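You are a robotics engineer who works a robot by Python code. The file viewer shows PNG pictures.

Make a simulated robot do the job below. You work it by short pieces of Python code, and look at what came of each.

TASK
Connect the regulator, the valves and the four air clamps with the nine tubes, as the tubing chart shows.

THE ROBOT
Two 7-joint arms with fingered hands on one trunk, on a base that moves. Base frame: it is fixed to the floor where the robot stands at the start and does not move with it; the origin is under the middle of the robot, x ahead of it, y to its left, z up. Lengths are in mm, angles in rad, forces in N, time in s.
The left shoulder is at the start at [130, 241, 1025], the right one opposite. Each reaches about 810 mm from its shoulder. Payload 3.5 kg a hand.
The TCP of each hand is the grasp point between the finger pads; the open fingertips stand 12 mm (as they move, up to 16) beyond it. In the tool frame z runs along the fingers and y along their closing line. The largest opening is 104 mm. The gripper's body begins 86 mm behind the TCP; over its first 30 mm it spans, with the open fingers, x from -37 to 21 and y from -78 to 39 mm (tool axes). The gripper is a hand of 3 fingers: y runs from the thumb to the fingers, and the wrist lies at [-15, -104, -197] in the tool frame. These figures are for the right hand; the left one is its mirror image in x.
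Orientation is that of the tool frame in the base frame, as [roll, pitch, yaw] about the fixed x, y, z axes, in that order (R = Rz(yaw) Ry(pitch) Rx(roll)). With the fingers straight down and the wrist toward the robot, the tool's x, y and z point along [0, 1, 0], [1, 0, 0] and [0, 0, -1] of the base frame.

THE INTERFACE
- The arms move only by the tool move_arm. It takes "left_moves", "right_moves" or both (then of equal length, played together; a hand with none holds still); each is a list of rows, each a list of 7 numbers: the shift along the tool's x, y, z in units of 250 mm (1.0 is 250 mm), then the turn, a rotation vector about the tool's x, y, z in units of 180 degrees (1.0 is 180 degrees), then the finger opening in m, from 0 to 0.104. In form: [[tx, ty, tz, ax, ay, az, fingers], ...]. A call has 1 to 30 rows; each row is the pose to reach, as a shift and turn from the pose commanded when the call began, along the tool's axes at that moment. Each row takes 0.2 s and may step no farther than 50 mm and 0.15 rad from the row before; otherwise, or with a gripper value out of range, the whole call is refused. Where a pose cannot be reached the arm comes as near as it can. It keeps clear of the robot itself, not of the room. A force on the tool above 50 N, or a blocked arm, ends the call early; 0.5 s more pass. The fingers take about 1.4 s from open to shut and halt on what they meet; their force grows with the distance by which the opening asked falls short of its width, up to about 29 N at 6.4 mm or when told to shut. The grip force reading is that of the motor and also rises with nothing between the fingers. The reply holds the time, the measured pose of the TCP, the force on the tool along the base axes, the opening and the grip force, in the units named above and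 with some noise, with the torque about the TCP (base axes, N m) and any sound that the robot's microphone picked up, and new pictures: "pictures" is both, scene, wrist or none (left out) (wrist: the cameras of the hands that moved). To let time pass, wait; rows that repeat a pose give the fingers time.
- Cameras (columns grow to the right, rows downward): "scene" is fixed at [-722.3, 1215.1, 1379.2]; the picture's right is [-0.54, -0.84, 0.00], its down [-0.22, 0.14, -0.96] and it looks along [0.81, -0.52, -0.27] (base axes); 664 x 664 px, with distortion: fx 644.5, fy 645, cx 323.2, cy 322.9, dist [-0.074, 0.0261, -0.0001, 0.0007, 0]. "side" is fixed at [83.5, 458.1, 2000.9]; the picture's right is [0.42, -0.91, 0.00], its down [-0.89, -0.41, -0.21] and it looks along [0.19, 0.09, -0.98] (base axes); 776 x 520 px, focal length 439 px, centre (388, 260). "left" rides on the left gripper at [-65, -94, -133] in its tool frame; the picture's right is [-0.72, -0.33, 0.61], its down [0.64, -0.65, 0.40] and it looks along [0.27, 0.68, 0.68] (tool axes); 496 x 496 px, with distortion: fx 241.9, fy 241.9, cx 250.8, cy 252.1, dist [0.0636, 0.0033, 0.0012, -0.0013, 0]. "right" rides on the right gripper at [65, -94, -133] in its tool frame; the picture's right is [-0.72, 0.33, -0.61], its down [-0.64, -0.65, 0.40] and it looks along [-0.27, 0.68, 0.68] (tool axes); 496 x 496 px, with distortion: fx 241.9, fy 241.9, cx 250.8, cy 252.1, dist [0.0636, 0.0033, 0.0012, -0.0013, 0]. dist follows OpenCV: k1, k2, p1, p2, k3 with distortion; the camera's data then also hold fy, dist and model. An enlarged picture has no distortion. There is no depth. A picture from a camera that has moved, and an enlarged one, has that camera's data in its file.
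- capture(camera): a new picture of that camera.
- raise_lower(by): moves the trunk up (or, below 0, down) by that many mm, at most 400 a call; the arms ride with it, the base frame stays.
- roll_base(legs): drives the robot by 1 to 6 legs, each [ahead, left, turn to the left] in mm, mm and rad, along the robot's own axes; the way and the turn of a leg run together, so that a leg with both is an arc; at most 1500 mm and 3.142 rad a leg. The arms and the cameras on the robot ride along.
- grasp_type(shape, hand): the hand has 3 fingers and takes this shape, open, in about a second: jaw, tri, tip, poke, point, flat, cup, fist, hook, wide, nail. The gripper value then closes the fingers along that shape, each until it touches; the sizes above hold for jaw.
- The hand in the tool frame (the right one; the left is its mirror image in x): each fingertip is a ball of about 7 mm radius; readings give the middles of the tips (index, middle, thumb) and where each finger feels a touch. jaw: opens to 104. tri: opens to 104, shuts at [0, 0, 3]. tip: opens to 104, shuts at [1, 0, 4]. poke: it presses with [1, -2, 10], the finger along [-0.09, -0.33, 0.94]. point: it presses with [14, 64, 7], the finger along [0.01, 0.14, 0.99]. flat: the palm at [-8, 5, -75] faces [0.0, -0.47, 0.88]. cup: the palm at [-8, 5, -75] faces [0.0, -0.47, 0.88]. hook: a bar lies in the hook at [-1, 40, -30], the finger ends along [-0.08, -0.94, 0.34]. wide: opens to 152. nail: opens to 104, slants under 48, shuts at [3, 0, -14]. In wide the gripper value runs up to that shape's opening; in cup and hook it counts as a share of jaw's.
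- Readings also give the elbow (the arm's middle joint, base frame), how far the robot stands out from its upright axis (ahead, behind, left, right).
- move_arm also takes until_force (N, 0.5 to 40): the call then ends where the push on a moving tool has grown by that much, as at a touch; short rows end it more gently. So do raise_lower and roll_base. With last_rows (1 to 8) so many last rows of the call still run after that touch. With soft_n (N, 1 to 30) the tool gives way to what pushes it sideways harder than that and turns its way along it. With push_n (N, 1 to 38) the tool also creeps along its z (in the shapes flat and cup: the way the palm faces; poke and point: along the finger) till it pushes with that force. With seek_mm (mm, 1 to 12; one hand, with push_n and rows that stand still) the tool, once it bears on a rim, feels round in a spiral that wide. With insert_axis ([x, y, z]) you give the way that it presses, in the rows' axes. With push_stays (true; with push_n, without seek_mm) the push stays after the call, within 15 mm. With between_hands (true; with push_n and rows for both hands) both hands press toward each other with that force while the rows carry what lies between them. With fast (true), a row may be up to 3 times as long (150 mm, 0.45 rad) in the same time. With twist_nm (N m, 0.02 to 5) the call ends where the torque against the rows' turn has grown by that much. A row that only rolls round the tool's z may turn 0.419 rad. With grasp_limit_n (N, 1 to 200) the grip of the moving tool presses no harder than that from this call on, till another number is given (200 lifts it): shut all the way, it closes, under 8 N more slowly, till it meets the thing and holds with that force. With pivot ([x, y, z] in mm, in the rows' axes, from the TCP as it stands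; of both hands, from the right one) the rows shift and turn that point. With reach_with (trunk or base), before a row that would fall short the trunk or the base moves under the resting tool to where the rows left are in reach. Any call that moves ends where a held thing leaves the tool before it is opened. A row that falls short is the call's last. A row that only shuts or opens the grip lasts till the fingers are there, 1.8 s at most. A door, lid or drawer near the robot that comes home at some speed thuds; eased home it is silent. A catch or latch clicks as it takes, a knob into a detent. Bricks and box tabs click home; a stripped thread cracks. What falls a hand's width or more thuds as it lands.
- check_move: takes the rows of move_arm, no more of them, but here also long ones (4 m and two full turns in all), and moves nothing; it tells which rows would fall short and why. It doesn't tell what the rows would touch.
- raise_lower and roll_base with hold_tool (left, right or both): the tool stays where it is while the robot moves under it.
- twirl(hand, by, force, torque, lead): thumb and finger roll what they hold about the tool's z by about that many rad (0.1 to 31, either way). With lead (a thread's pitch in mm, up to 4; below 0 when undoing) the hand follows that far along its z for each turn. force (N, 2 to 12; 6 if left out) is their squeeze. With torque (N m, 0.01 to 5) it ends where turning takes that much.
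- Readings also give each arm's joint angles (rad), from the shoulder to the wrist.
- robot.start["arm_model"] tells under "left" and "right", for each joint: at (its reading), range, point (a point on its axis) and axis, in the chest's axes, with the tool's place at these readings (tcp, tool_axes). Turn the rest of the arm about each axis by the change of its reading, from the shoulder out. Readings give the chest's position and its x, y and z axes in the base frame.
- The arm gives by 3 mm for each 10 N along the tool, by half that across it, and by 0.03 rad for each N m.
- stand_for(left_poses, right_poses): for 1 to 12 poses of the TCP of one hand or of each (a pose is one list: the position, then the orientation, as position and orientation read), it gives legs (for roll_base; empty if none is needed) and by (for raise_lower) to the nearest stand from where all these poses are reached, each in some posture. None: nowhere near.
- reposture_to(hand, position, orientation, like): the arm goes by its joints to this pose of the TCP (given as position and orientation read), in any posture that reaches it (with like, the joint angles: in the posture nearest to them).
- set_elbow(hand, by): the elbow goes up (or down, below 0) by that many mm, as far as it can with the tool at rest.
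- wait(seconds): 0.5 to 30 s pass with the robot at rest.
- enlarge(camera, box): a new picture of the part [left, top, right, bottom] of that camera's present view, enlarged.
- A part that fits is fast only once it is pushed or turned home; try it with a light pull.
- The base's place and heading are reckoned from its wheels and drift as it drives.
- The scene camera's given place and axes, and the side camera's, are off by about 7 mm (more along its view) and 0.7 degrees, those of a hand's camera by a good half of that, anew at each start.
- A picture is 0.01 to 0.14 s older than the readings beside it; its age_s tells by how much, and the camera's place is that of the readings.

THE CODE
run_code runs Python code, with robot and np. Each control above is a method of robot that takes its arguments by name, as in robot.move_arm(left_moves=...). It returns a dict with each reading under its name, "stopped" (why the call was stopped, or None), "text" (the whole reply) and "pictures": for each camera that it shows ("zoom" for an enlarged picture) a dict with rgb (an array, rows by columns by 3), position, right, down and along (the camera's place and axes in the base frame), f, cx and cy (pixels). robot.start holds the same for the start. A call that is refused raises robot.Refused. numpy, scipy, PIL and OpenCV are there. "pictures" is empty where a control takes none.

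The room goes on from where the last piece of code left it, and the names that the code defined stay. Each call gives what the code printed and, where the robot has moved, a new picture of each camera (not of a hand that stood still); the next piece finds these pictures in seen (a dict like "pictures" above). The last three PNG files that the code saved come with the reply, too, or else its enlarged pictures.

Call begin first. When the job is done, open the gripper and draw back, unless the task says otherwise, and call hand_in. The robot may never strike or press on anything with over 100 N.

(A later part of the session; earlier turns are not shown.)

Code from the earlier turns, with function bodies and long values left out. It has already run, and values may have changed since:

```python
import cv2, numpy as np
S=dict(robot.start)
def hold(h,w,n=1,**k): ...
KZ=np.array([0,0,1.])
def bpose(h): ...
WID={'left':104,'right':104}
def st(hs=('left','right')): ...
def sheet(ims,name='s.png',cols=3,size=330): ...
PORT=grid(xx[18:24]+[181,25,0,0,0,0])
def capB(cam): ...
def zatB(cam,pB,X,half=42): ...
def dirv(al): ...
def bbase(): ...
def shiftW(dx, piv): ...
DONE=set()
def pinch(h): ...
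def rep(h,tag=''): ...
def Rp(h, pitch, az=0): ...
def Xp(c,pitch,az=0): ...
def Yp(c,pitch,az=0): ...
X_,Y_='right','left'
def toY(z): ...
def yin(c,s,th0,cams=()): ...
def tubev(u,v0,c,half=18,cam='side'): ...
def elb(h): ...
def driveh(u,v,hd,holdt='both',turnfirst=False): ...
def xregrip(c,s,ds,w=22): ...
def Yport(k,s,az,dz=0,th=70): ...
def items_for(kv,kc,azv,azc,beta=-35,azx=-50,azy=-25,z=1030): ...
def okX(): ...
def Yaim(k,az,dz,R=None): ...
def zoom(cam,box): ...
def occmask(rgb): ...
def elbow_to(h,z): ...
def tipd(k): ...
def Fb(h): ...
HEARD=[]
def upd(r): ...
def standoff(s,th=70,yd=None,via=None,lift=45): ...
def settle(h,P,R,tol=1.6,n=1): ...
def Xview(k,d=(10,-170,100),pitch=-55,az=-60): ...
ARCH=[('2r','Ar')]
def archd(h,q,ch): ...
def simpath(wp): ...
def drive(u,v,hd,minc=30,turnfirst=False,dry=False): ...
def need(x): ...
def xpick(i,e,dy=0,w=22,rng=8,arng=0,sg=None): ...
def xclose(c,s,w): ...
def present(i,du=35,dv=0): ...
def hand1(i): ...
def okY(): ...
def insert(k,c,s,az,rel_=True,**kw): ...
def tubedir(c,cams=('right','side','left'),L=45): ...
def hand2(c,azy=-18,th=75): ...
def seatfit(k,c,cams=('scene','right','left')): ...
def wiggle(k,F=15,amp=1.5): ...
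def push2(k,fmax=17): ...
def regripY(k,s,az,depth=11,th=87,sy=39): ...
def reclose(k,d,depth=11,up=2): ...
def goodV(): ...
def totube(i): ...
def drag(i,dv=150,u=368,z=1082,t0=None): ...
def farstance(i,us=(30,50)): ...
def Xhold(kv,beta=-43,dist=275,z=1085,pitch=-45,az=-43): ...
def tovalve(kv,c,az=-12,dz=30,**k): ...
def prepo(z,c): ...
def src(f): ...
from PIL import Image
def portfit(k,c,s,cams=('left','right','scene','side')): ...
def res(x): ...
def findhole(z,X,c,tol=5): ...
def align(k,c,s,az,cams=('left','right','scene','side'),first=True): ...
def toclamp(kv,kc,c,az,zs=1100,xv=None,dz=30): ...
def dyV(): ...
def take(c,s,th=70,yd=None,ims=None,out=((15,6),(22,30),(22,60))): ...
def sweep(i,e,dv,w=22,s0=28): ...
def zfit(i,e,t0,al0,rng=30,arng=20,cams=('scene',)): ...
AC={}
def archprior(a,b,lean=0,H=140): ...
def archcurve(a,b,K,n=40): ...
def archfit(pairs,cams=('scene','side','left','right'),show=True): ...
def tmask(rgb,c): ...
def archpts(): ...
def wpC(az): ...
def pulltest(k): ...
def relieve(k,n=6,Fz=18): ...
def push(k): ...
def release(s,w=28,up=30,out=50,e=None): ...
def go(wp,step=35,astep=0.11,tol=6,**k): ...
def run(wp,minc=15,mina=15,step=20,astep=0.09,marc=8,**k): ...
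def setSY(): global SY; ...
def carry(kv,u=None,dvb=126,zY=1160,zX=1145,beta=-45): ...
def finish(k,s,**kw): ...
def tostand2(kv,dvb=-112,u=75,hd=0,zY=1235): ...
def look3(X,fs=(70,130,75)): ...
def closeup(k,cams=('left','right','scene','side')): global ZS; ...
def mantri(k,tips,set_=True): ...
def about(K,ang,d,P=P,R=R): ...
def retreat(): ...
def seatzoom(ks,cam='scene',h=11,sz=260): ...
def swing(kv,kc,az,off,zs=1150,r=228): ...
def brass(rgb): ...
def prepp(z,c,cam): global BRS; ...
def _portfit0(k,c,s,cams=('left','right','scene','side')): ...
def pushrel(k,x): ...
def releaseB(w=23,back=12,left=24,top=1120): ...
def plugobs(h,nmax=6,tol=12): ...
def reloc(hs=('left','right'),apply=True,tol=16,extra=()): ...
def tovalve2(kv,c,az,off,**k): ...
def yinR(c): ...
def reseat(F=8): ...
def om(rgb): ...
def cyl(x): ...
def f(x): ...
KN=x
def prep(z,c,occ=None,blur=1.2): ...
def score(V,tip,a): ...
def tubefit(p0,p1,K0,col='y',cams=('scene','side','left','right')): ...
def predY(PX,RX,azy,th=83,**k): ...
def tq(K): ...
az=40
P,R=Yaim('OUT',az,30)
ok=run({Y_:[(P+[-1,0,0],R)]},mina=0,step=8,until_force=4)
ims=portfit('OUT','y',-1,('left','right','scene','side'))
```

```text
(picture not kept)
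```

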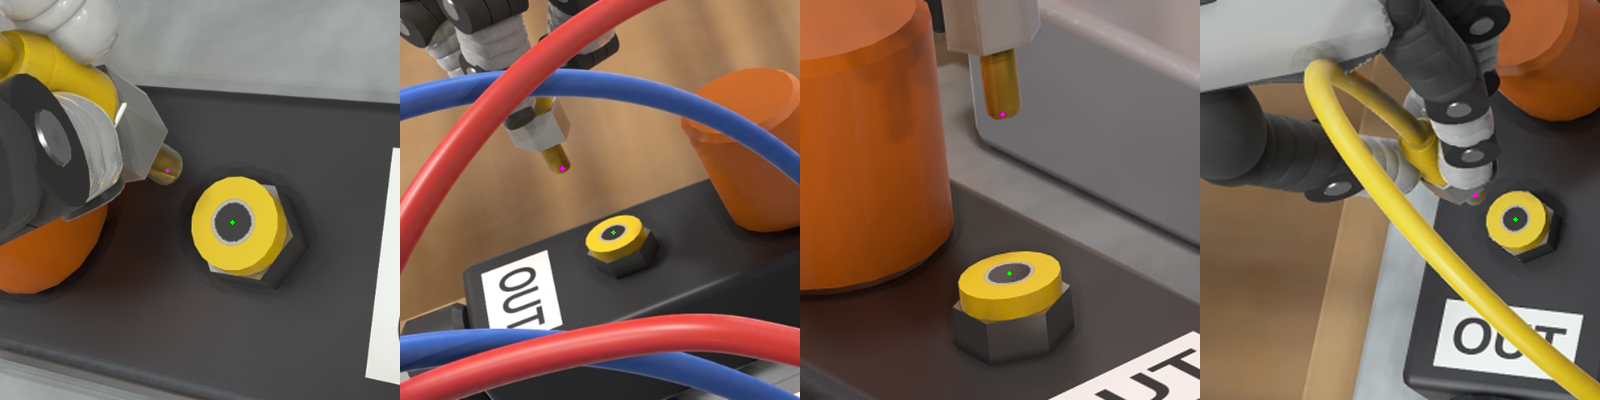

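```python
ims=align('OUT','y',-1,az,cams=('left','right','scene','side')); rep(Y_,'fit'); print(dyV()); closeup('OUT')
```

```text
portfit OUT tip-port [-5.9  0.3 15.2] tilt [-9.1  3.7] s 36.3 [2.4 0.8] left[ 0.2 -0.1] scene[-0.1 -0.1] side[0.1 0.1] [224, 197, 54]
 portfit OUT tip-port [ 4.8 -1.5 14.4] tilt [ 3.3 -1.6] s 35.1 [3.  1.6] left[-0.7  0.1] scene[ 0.  -0.1] [208, 169]
 portfit OUT tip-port [ 2.2 -0.3 13.3] tilt [ 3.5 -1.6] s 37.6 [3.  1.5] left[-0.8 -0.6] scene[-0.  -0.1] [210, 174]
 portfit OUT tip-port [-0.3  0.2 14.6] tilt [ 3.3 -1.2] s 36.5 [3.  1.7] left[-0.1 -0.1] scene[-0.1 -0.2] [204, 171]
fit t 1950.3 pinch [497.5 885.5 952.9] F [-0.2, -0.2, -0.3] w 1.7 g 14.3 [-9.9, 8.8, 5.4] [8.9, 7.9, 4.0] [0.2, -8.6, 2.4] T [[-6.5, 6.5, 4.2], [4.4, 6.3, 5.2], [0.6, -3.2, 2.9]]
-0.9000000000000004
left hole [246.4 232.7] tip(model) [196.5 201. ] 1.0
right hole [212.8 232.4] tip(model) [191.7 200.6] 0.95
scene hole [208.3 272.9] tip(model) [199.8 196.8] 0.96
side hole [315.2 218.8] tip(model) [295.4 204.6] 0.95
at 1950 s; pictures: scene, left, side, blank.png, a.png
```

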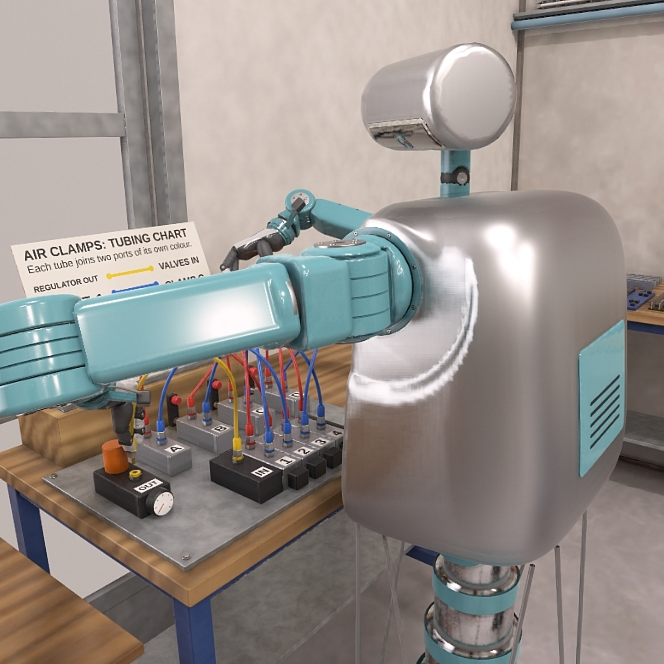

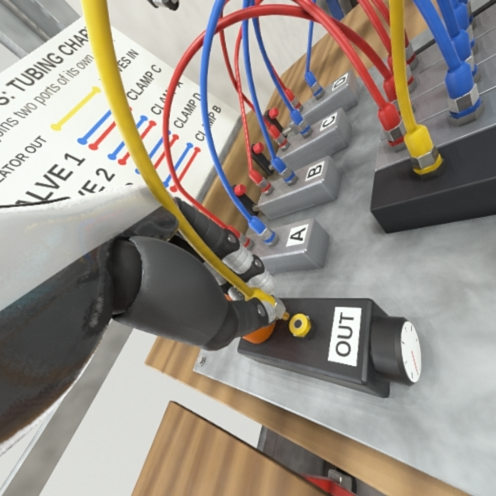

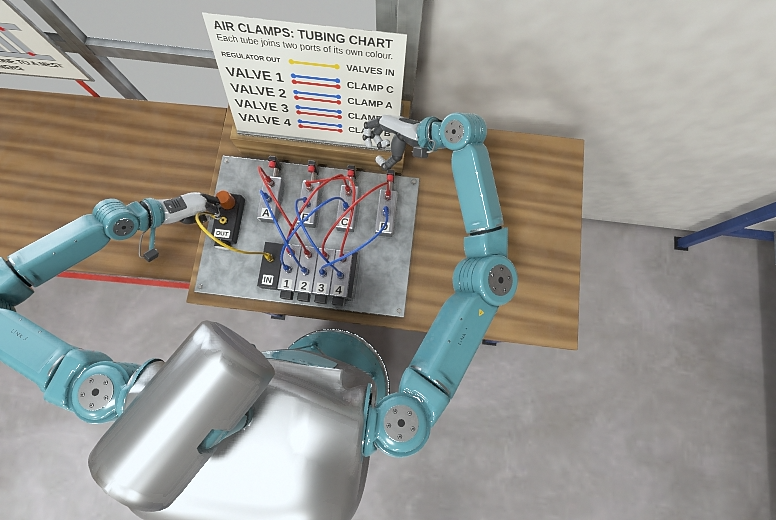

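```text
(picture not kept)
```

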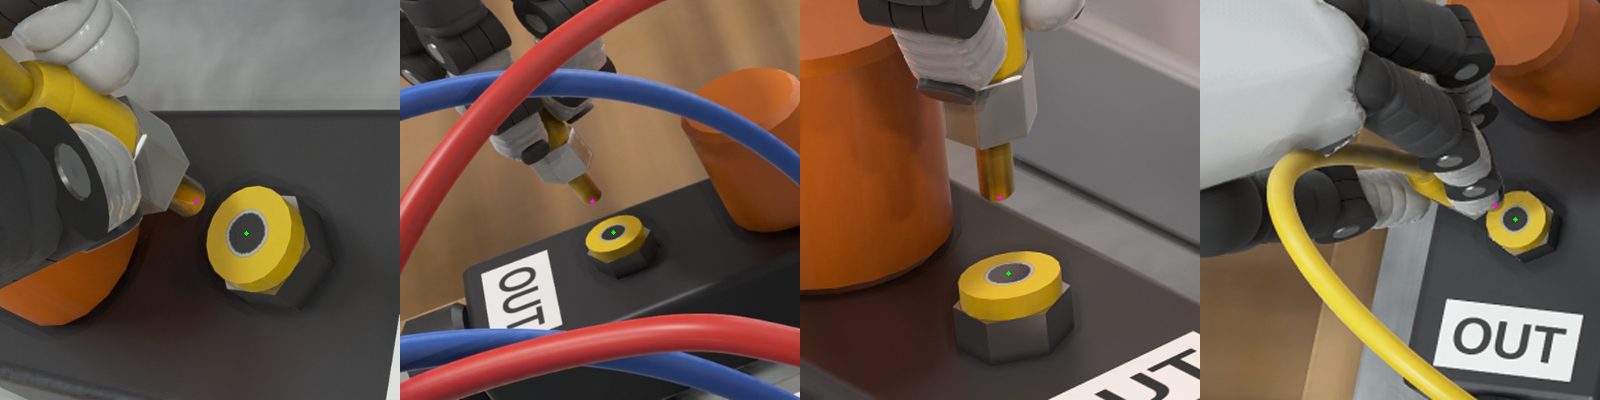

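```python
st(); print(elb(Y_)); x=mantri('OUT',{'left':(194,201),'right':(193,197),'scene':(197,197)},set_=False)
P,R=bpose(Y_); simpath({Y_:[(P+[0,0,-34],R)]}); print(R.round(2))
t=np.array(S['left_fingertips']); print((P+t@R.T).round(1), 'knob dist',(np.linalg.norm((P+t@R.T)[:,:2]-KN[:2],axis=1)-KN[2]).round(1))
```

```text
left [496.3 887.  956.8] F [-0.2, -0.2, -0.3] w 1.7 g 14.3 q [ 1.61  1.33 -1.87  1.99  1.76 -0.44 -0.45] m0.53 c52
right [ 626.5  500.5 1117.1] F [-0.7, 0.3, 0.1] w 27.5 g 0.1 q [ 1.44  0.54 -0.99  1.02  1.93 -1.33 -0.03] m0.68 c117
[ 196.03 1150.42 1222.24]
tip [ 0.2   0.65 14.98] res [-0.29  0.26 -0.14  0.6  -0.2  -0.34]
  sim l m0.58 c19 ch210 e0 arch 235/97; arms 411
[[ 0.77  0.63  0.12]
 [ 0.64 -0.75 -0.16]
 [-0.01  0.2  -0.98]]
[[494.9 873.2 953.4]
 [508.6 886.1 954.4]
 [491.3 893.2 952.8]] knob dist [38.5 24.6 42.8]
at 1950 s; pictures: none, as the robot has not moved
```

```python
x=mantri('OUT',{'left':(194,201),'right':(193,197),'scene':(197,197)})
ok=pushrel('OUT',x); print(ok); rep(Y_,'pushed')
if ok:
    okp=pulltest('OUT'); print(okp)
    if okp: DONE.add('OUT'); reseat()
rep(Y_,'end'); closeup('OUT'); st()
```

```text
tip [ 0.2   0.65 14.98] res [-0.29  0.26 -0.14  0.6  -0.2  -0.34]
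 entry touch [ 0.   0.4 -4.1] [ 0.8 -0.5  0.4]
 push depth/N -4/4 -5/6 -7/6 -8/8 -8/10 -9/15 -8/15 -11/17 [ 3.1 -0.1 17.1] [0.03, -0.02, 0.03]
   [  3.1  -0.1 -10.7] [ 2.3  0.4 16.5] [-0.04, -0.01, 0.05] True
   [  1.7   0.3 -14.2] [ 2.1 -1.2 12.2] [0.0, 0.0, -0.03] True
  HEARD snap
   [  4.    1.9 -14.8] [ 0.4 -0.2 12.7] [-0.03, 0.02, 0.02] True
True
pushed t 1960.6 pinch [500.1 886.  923.3] F [0.4, -0.1, 12.7] w 1.8 g 13.6 [-9.9, 8.8, 5.4] [8.9, 8.8, 4.4] [0.7, -8.1, 2.4] T [[-7.1, 5.7, 3.7], [5.0, 7.4, 5.0], [-1.1, -3.3, 2.9]]
 pull -3.6 N (peak -3.8), tip depth -13.1
True
 reseat 8 N
end t 1966.1 pinch [498.5 885.8 923.3] F [1.3, 2.0, 2.0] w 1.1 g 13.7 [-11.1, 11.1, 4.7] [8.7, 5.5, 3.1] [-1.1, -6.8, 2.5] T [[-6.6, 8.7, 5.0], [4.8, 4.8, 5.5], [-0.5, -1.9, 2.6]]
left hole [258.8 240.5] tip(model) [301.  288.4] None
right hole [215.2 232.6] tip(model) [240.7 257.2] None
scene hole [208.4 273. ] tip(model) [199.4 351.1] None
side hole [314.6 218.2] tip(model) [327.8 225. ] None
left [497.3 887.3 927.2] F [1.3, 2.0, 2.0] w 1.1 g 13.7 q [ 1.51  1.29 -1.86  1.94  1.76 -0.37 -0.5 ] m0.58 c22
right [ 626.7  501.1 1117.4] F [0.3, 0.4, 0.8] w 27.5 g 0.2 q [ 1.44  0.54 -0.99  1.02  1.93 -1.33 -0.03] m0.68 c117
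at 1966 s; pictures: scene, left, side, blank.png, a.png
```

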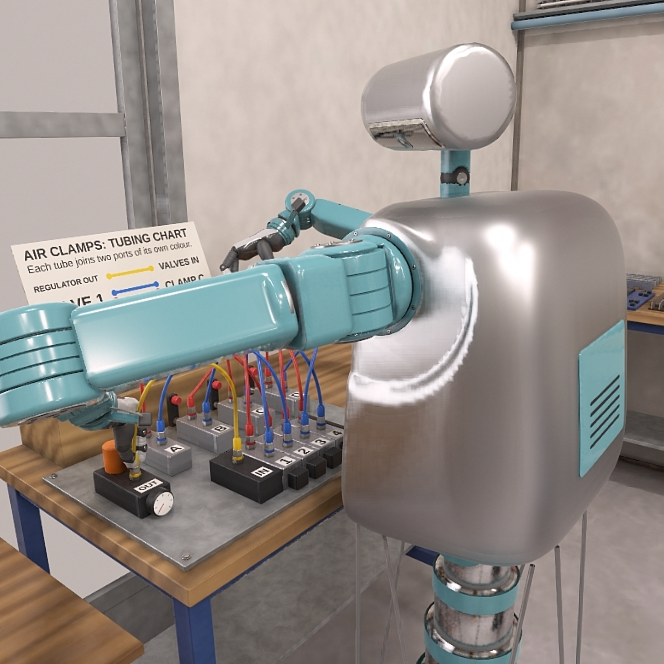

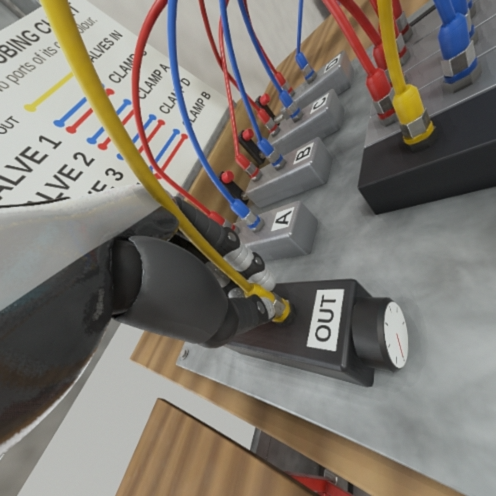

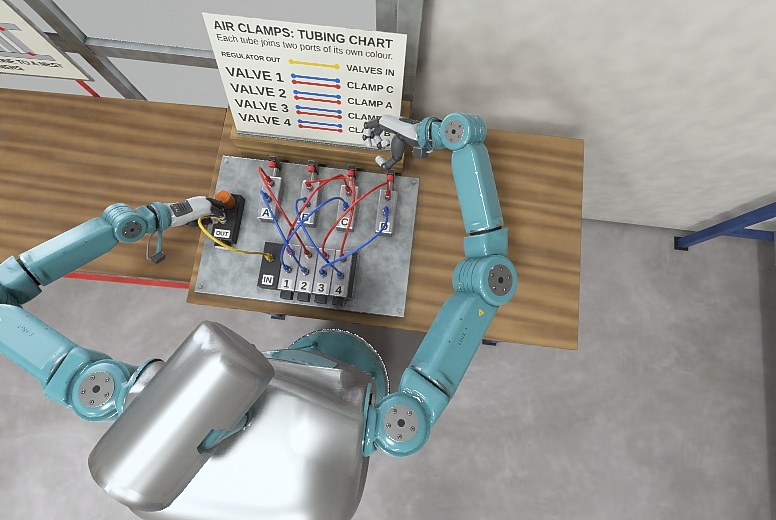

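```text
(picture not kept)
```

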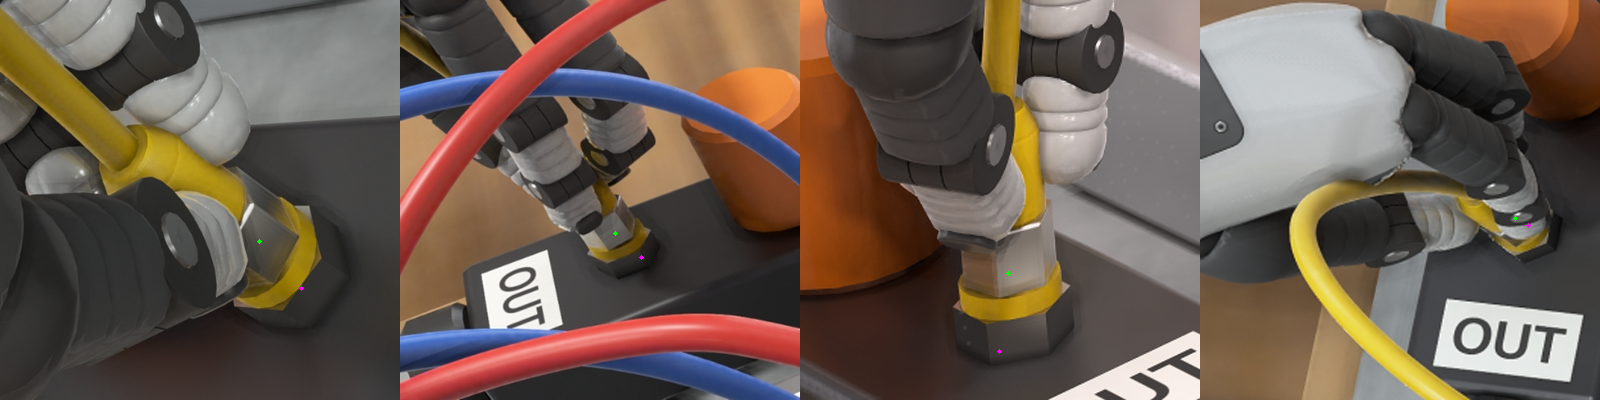

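```python
WID[Y_]=17; hold(Y_,17,2); rep(Y_,'open'); P,R=bpose(Y_); e=R[:,0].copy(); e[2]=0; e/=np.linalg.norm(e); l=np.cross(KZ,e)
ok=go({Y_:[(P+[0,0,20],R)]},step=5,until_force=3.5); print(ok,Fb(Y_).round(1))
if ok:
    WID[Y_]=26; hold(Y_,26,2)
    for dz,b,f in((42,12,0),(75,24,6),(120,34,12),(200,36,14)):
        ok=go({Y_:[(P+[0,0,dz]+e*b+l*f,R)]},step=8,until_force=3.5); print(dz,ok,Fb(Y_).round(1))
        if not ok or Fb(Y_)[2]<-3.5: break
st(); elbow_to(Y_,1300); seatzoom(['OUT','IN'])
```

```text
open t 1967.6 pinch [498.6 886.  921.4] F [-0.2, 0.8, 0.2] w 19.5 g 0.1 [-8.6, 15.7, 4.1] [8.3, 17.1, 4.5] [0.1, -15.7, 2.9] T None
True [ 0.1  0.4 -0.1]
42 True [-0.3 -0.5  0. ]
75 True [-0.9  0.2 -1.2]
120 True [-0.5  0.4  0.6]
200 True [-0.5  0.1 -0.1]
left [ 517.2  920.6 1125.4] F [-0.5, 0.0, -0.1] w 26.9 g 0.0 q [ 1.81  1.37 -1.52  1.89  1.99 -0.95 -0.43] m0.63 c213
right [ 626.7  500.7 1117.6] F [0.5, -0.4, 0.4] w 27.5 g 0.1 q [ 1.44  0.54 -0.99  1.02  1.93 -1.33 -0.03] m0.68 c117
 elbow left [ 184. 1151. 1251.]
at 1980 s; pictures: scene, left, side, blank.png, a.png
```

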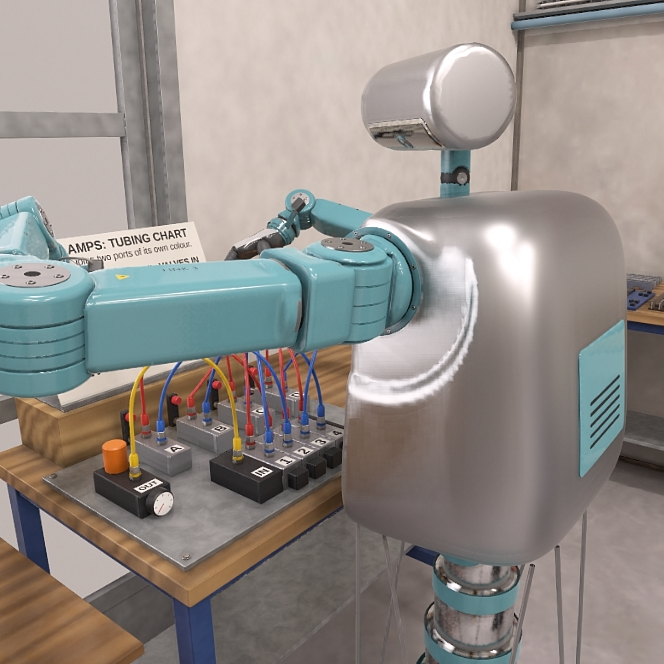

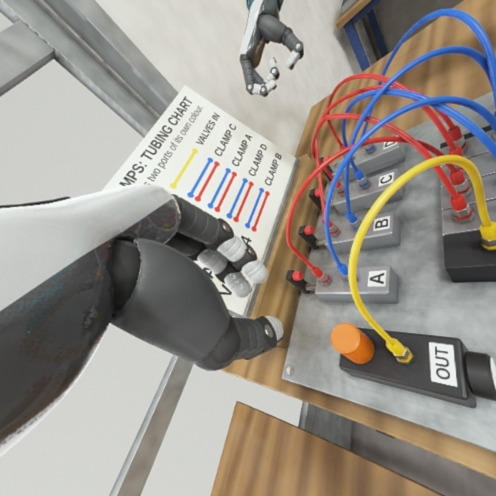

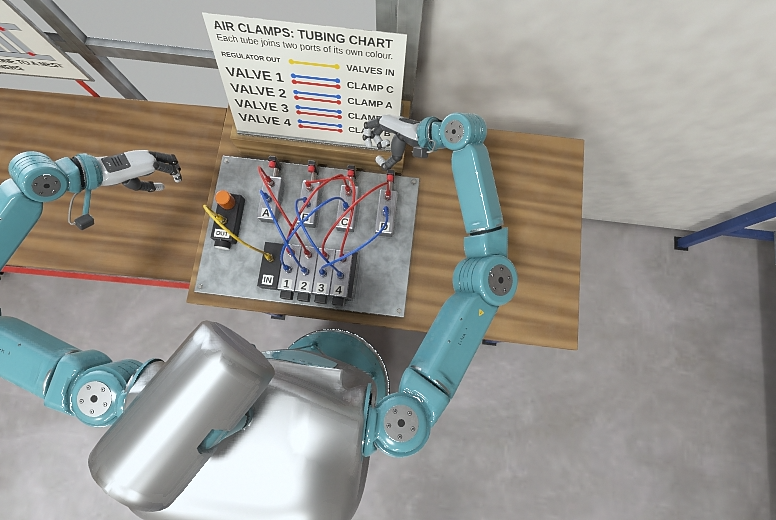

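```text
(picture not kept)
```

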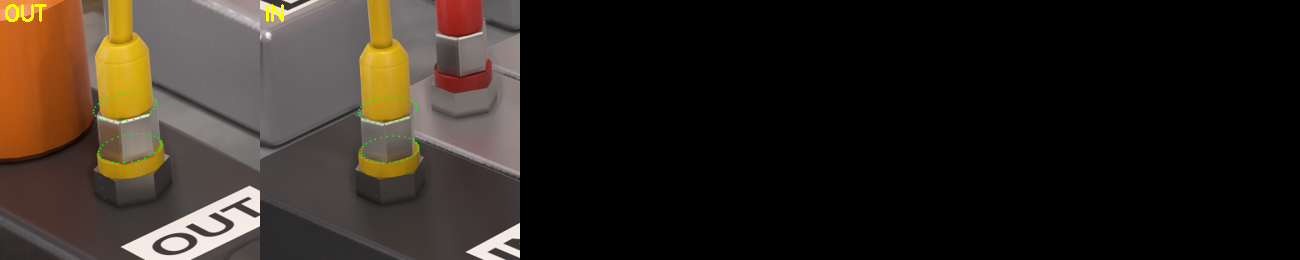

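```python
ARCH.append(('IN','OUT')); AC['IN','OUT']=archprior('IN','OUT')
need(run({Y_:[Yp([505,915,1200],0,20),Yp([490,850,1230],0,-5)],X_:[Xp([590,440,1160],-35,-45),Xp([500,370,1150],-5,-10)]},step=25)); elbow_to(Y_,1330); st()
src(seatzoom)
seatzoom(['1b','1r','2b','2r','3b','3r','4b','4r','IN','OUT','Ab','Ar','Bb','Br','Cb','Cr','Db','Dr'])
```

```text
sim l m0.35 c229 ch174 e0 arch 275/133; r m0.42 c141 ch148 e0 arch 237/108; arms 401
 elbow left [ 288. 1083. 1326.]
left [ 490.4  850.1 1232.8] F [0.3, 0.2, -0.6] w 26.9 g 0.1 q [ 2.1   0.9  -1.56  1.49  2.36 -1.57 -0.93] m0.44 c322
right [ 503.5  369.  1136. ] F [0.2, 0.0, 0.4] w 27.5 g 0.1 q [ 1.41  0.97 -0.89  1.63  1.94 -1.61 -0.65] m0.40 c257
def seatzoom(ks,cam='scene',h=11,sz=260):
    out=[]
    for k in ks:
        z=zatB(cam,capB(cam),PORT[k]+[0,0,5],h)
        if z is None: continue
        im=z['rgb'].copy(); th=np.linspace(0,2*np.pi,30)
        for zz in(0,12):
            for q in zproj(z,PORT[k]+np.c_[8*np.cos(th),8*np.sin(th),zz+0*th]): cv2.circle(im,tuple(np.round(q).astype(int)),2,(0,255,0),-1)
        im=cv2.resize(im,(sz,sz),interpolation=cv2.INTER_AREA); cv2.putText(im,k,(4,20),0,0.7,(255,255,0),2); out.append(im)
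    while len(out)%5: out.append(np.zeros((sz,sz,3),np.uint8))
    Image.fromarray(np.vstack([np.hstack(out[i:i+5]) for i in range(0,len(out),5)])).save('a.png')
at 1984 s; pictures: scene, right, left, side, blank.png, a.png
```

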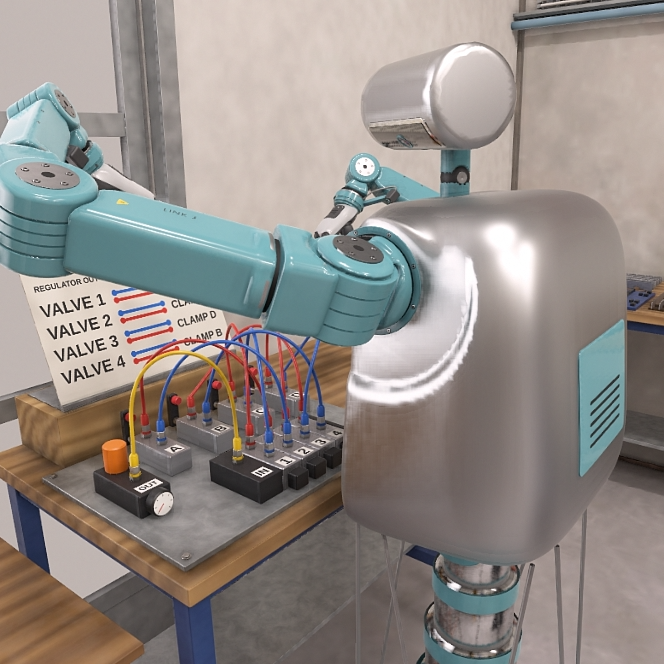

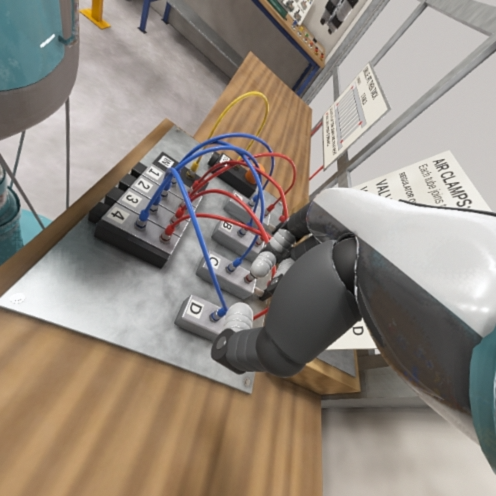

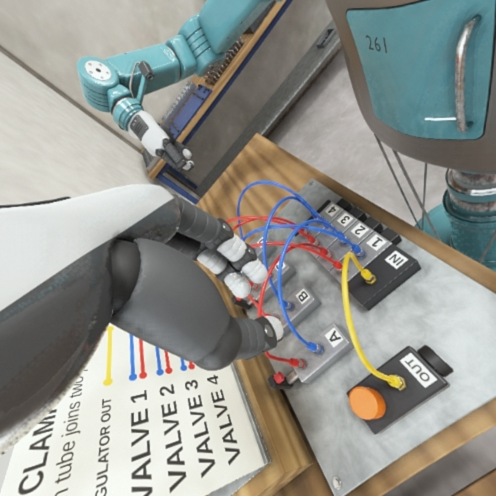

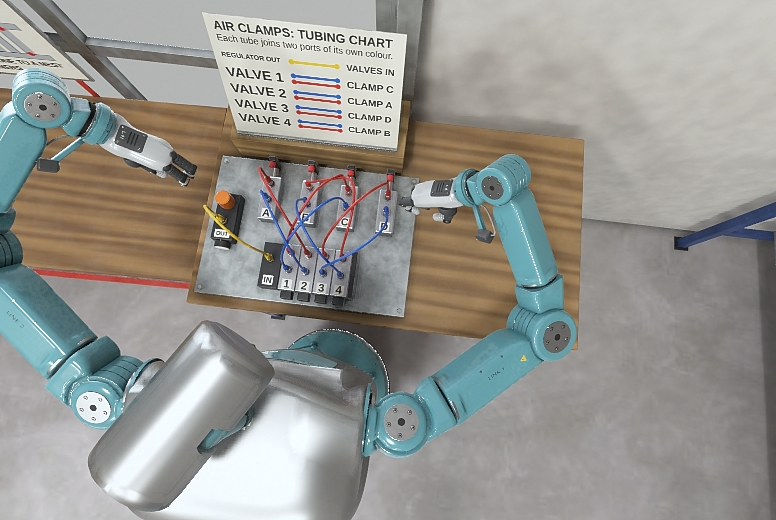

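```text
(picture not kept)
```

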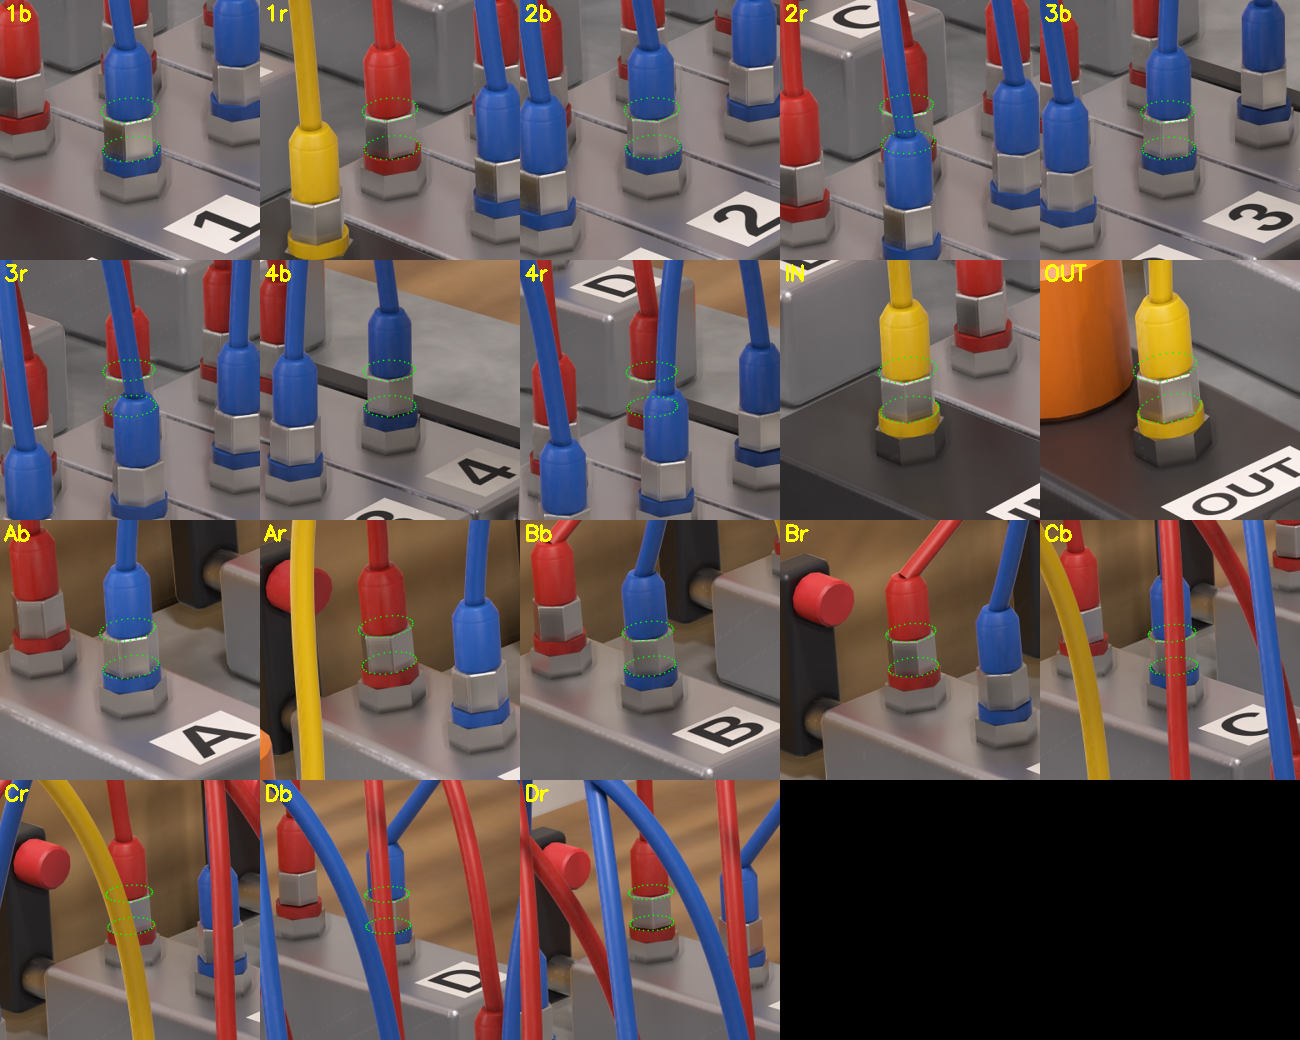

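```python
def seatzoom2(ks,cam='scene',h=6,sz=400,n=4):
    out=[]
    for k in ks:
        z=zatB(cam,capB(cam),PORT[k]+[0,0,3],h)
        if z is None: continue
        im=cv2.resize(z['rgb'],(sz,sz),interpolation=cv2.INTER_AREA); cv2.putText(im,k,(4,20),0,0.7,(255,255,0),2); out.append(im)
    while len(out)%n: out.append(np.zeros((sz,sz,3),np.uint8))
    Image.fromarray(np.vstack([np.hstack(out[i:i+n]) for i in range(0,len(out),n)])).save('a.png')
seatzoom2(['4b','Dr','3b','Br','1r','Bb','Ar','2b'])
```

```text
at 1984 s; pictures: blank.png, a.png
```

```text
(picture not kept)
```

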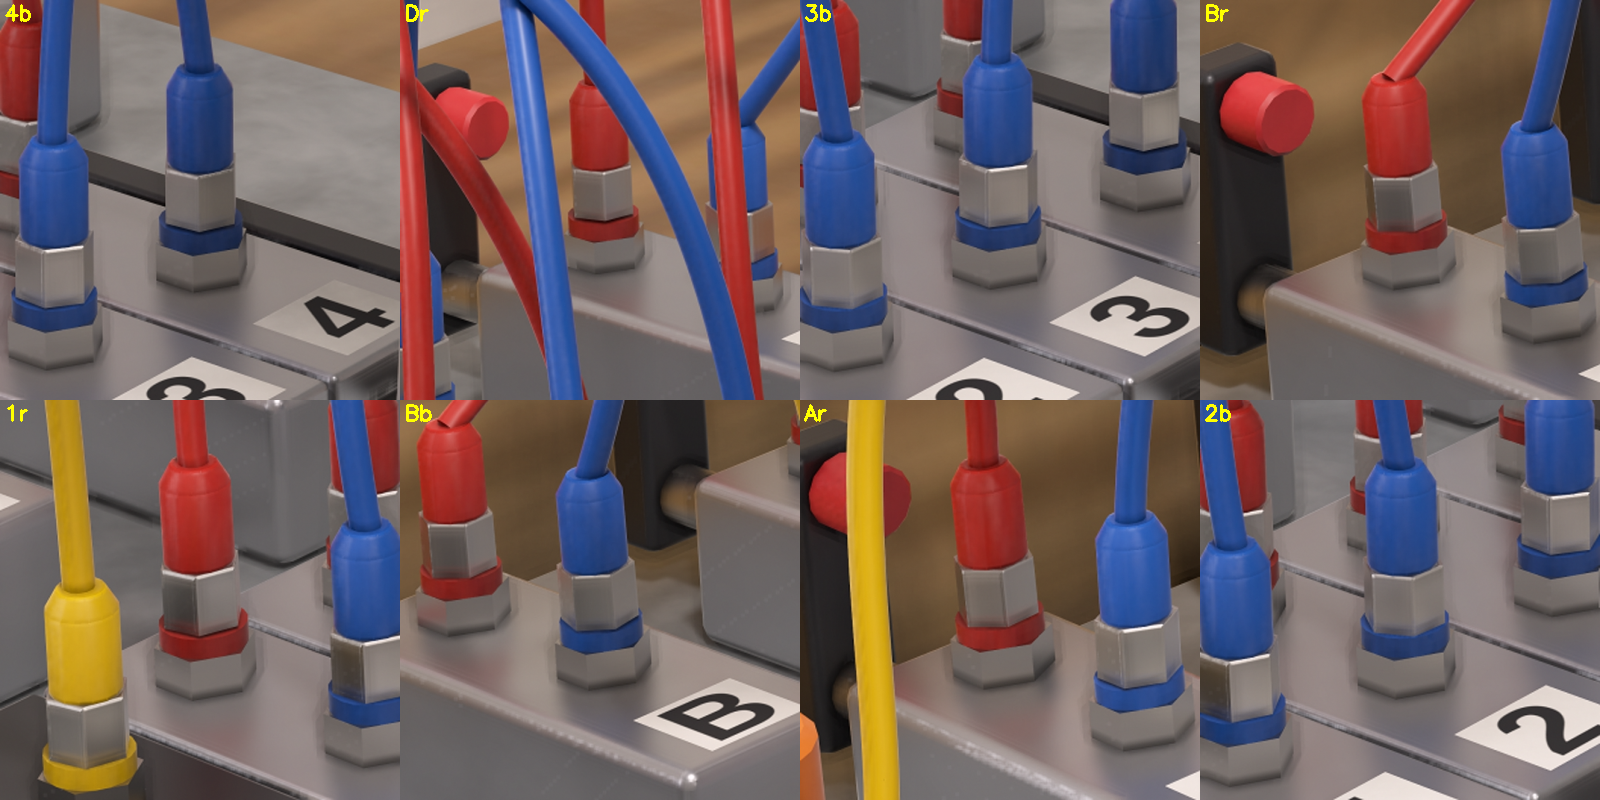

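```python
for p,pit,a_ in (([520,290,930],0,0),([540,300,960],10,0),([520,300,940],-20,-10)):
    P,R=Xp(p,pit,a_); cam=P+R@[65,-94,-133]; print(p,pit,cam.round(),(R@[-0.27,0.68,0.68]).round(2)); simpath({X_:[Xp([510,300,1100],0,0),(P,R)]})
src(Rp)
```

```text
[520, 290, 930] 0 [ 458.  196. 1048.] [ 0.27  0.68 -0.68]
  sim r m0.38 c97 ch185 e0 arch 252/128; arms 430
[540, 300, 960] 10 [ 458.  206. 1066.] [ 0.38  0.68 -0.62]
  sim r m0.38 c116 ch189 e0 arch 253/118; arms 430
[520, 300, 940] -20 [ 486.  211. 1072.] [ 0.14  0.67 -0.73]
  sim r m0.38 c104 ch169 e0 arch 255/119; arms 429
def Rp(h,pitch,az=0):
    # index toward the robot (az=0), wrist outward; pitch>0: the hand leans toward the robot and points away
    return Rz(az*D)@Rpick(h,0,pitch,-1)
at 1984 s; pictures: none, as the robot has not moved
```

```python
for p,pit,a_ in (([560,300,950],42,0),([580,320,950],50,0),([560,320,940],45,15)):
    P,R=Xp(p,pit,a_); cam=P+R@[65,-94,-133]; print(p,pit,cam.round(),(R@[-0.27,0.68,0.68]).round(2),[(k,(R.T@(PORT[k]-cam)/np.linalg.norm(PORT[k]-cam)).round(2)) for k in('Dr','4b')]); simpath({X_:[Xp([530,300,1100],15,0),(P,R)]})
```

```text
[560, 300, 950] 42 [434. 206. 996.] [ 0.66  0.68 -0.32] [('Dr', array([-0.23,  0.78,  0.59])), ('4b', array([0.26, 0.96, 0.11]))]
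  sim r m0.44 c107 ch189 e0 arch 247/116; arms 422
[580, 320, 950] 50 [449. 226. 978.] [ 0.69  0.68 -0.23] [('Dr', array([-0.17,  0.78,  0.6 ])), ('4b', array([0.28, 0.96, 0.02]))]
  sim r m0.44 c90 ch189 e0 arch 224/95; arms 421
[560, 320, 940] 45 [461. 196. 979.] [ 0.47  0.83 -0.29] [('Dr', array([-0.32,  0.68,  0.66])), ('4b', array([0.1 , 0.98, 0.2 ]))]
  sim r m0.44 c89 ch189 e0 arch 245/102; arms 422
at 1984 s; pictures: none, as the robot has not moved
```

```python
need(run({X_:[Xp([530,300,1100],15,0),Xp([560,310,945],45,15)]},step=25)); upd(robot.wait(seconds=0.5)); reloc(('right',))
seatzoom2(['Dr','Db','4b','4r','Cr','Cb','3b','3r'],cam='right',h=14)
```

```text
sim r m0.44 c100 ch189 e0 arch 256/112; arms 422
reloc {'right': ['4r', '4b', '3r', '3b', '2b']} [ 1.  28.8  0. ] yaw mrad -51.4 res [ 7.1 17.5  1.7  2.5  1.2]
at 1987 s; pictures: scene, right, side, blank.png, a.png
```

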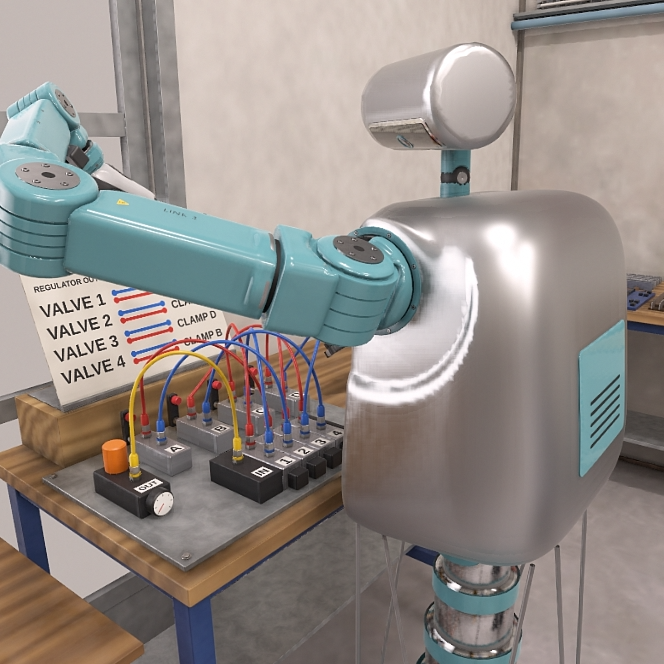

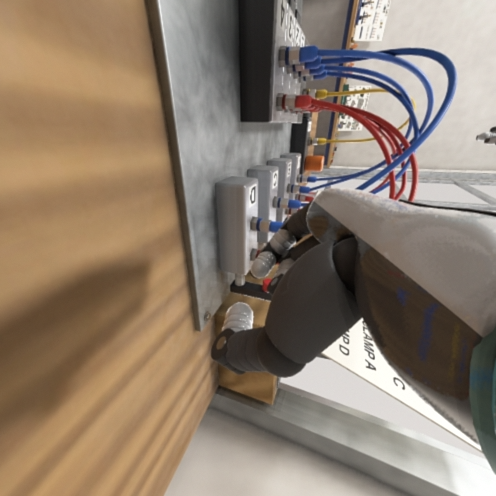

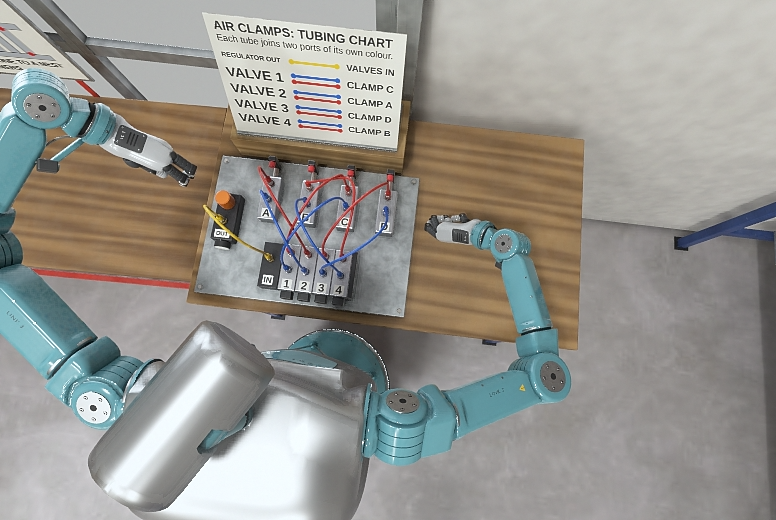

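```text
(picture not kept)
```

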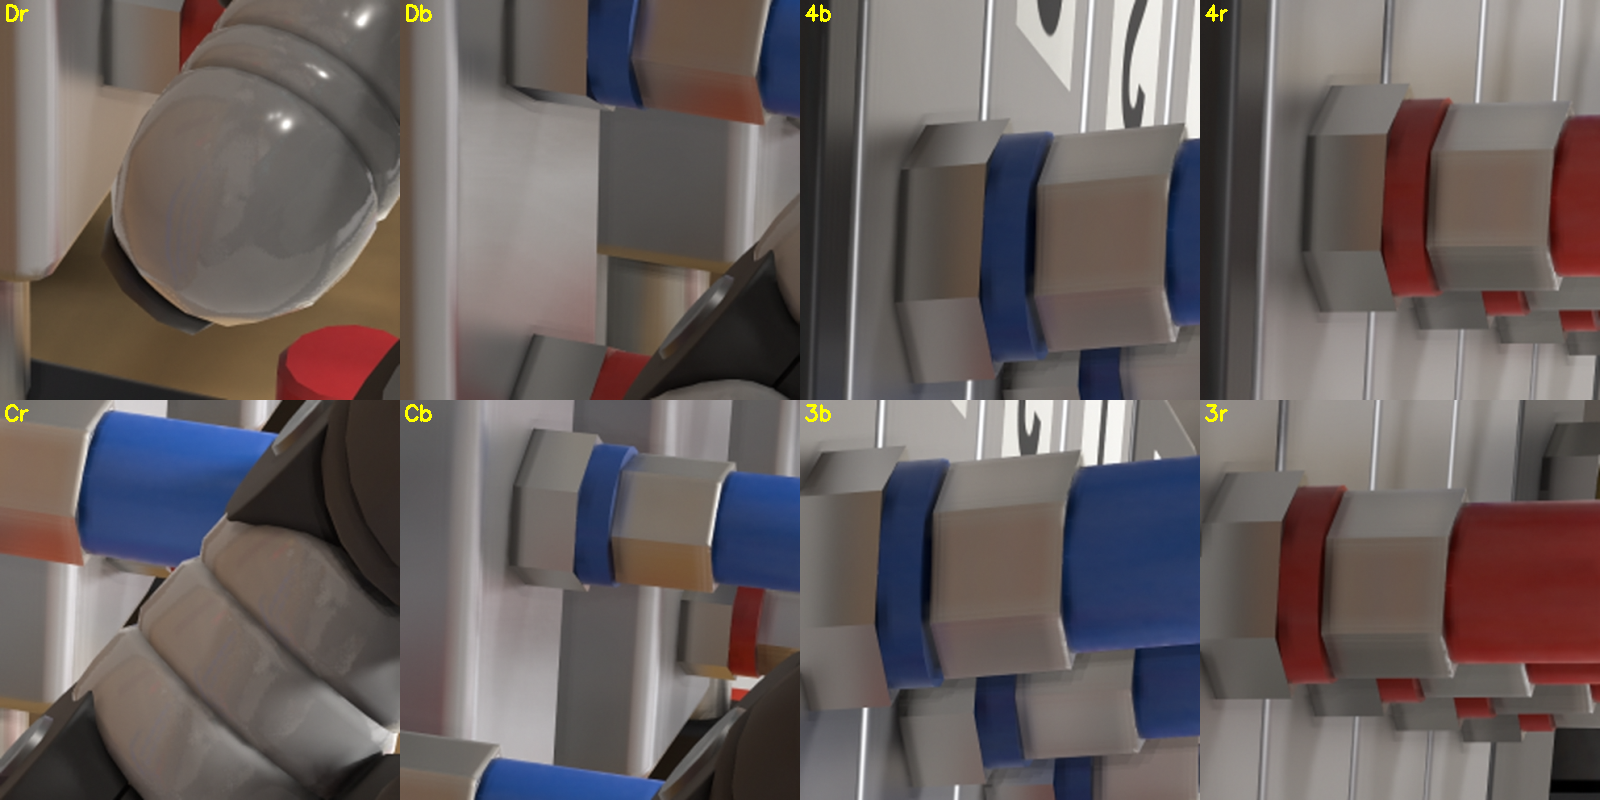

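```python
shiftW(np.array([-1.0,-28.8,0,0.0514]),np.array([501,648.8,902.])); print(np.round(bbase(),1),pinch(X_))
need(run({X_:[Xp([610,300,950],45,-5)]},step=20)); upd(robot.wait(seconds=0.5))
seatzoom2(['Dr','Db','Cr','Br'],cam='right',h=14)
```

```text
[ 45.5 621.5   0.2] [558.19 308.51 943.87]
  sim r m0.88 c101 ch193 e0 arch 229/112; arms 539
at 1989 s; pictures: scene, right, side, blank.png, a.png
```

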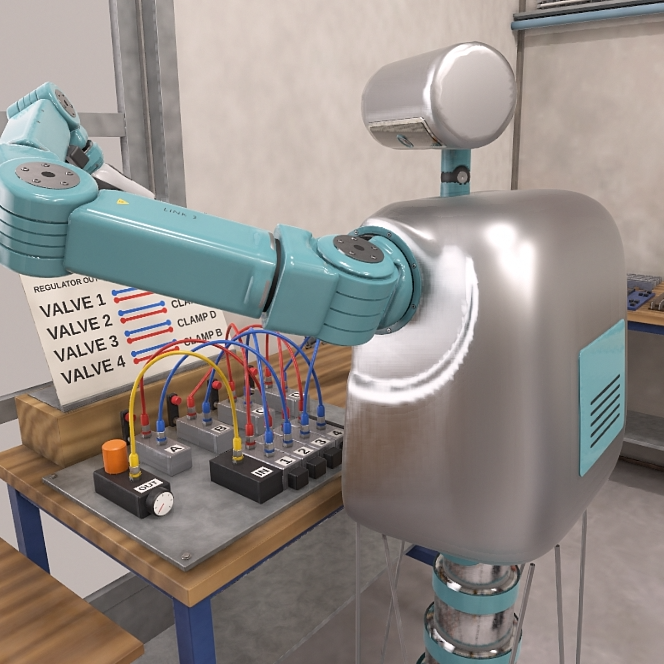

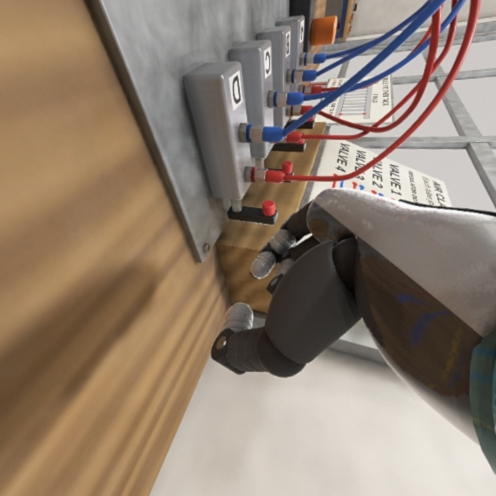

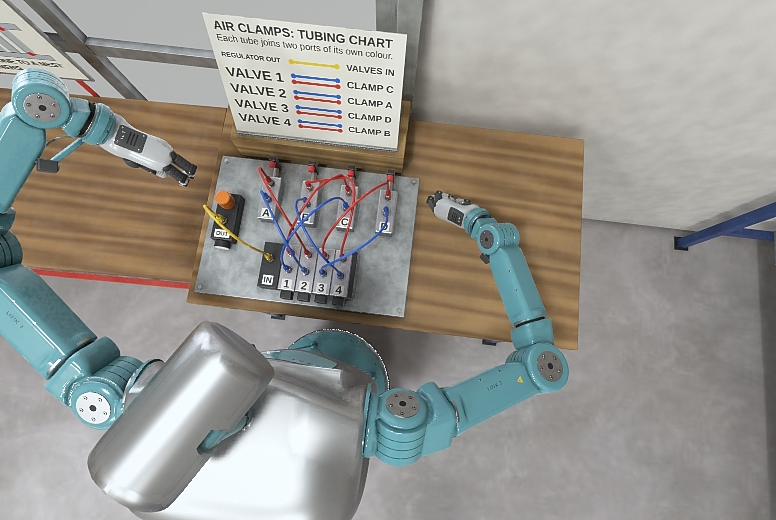

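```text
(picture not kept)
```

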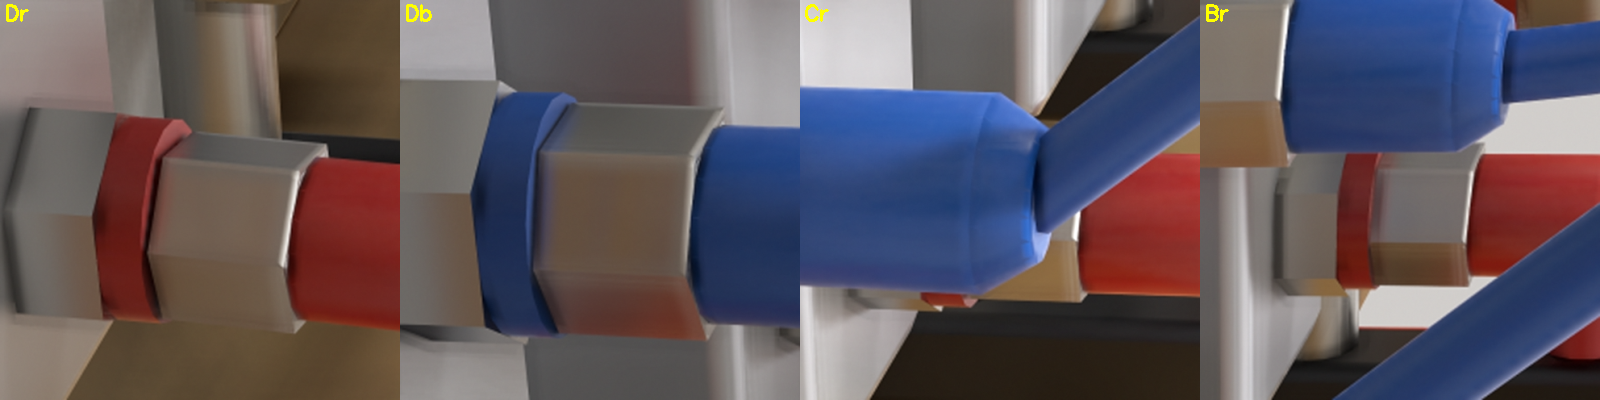

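```python
need(run({X_:[Xp([560,290,1080],20,0),Xp([480,330,1180],0,0)],Y_:[Yp([480,850,1235],0,-5),Yp([470,850,1240],3,-8)]},step=25))
need(drive(-200,622,0))
WID[X_]=80; WID[Y_]=80; hold(X_,80,3); hold(Y_,80,3); upd(robot.wait(seconds=5)); st()
z1=robot.enlarge(camera='side',box=[185,5,425,325])['pictures']['zoom']['rgb']; z2=robot.enlarge(camera='scene',box=[5,215,385,545])['pictures']['zoom']['rgb']
Image.fromarray(z1).save('b.png'); Image.fromarray(z2).save('c.png'); print(z1.shape,z2.shape, HEARD[-3:])
seatzoom(['1b','1r','2b','2r','3b','3r','4b','4r','IN','OUT','Ab','Ar','Bb','Br','Cb','Cr','Db','Dr'])
```

```text
sim r m0.29 c129 ch193 e0 arch 245/124; l m0.40 c325 ch176 e0 arch 311/186; arms 434
 drive c297 a183 base [-212.8  623.3    0.2] None
left [ 209.5  851.9 1243.5] F [0.3, 1.5, -0.4] w 81.2 g 0.1 q [ 2.16  0.95 -1.57  1.58  2.39 -1.56 -0.95] m0.45 c391
right [ 220.5  330.5 1165.1] F [-0.7, 0.2, 0.3] w 80.8 g 0.0 q [ 1.48  1.04 -0.85  1.62  2.04 -1.74 -0.84] m0.27 c345
(520, 776, 3) (664, 664, 3) [(1773.6, 'snap'), (1883.7, 'snap'), (1960.1, 'snap')]
at 2002 s; pictures: scene, right, left, side, c.png, blank.png, a.png
```

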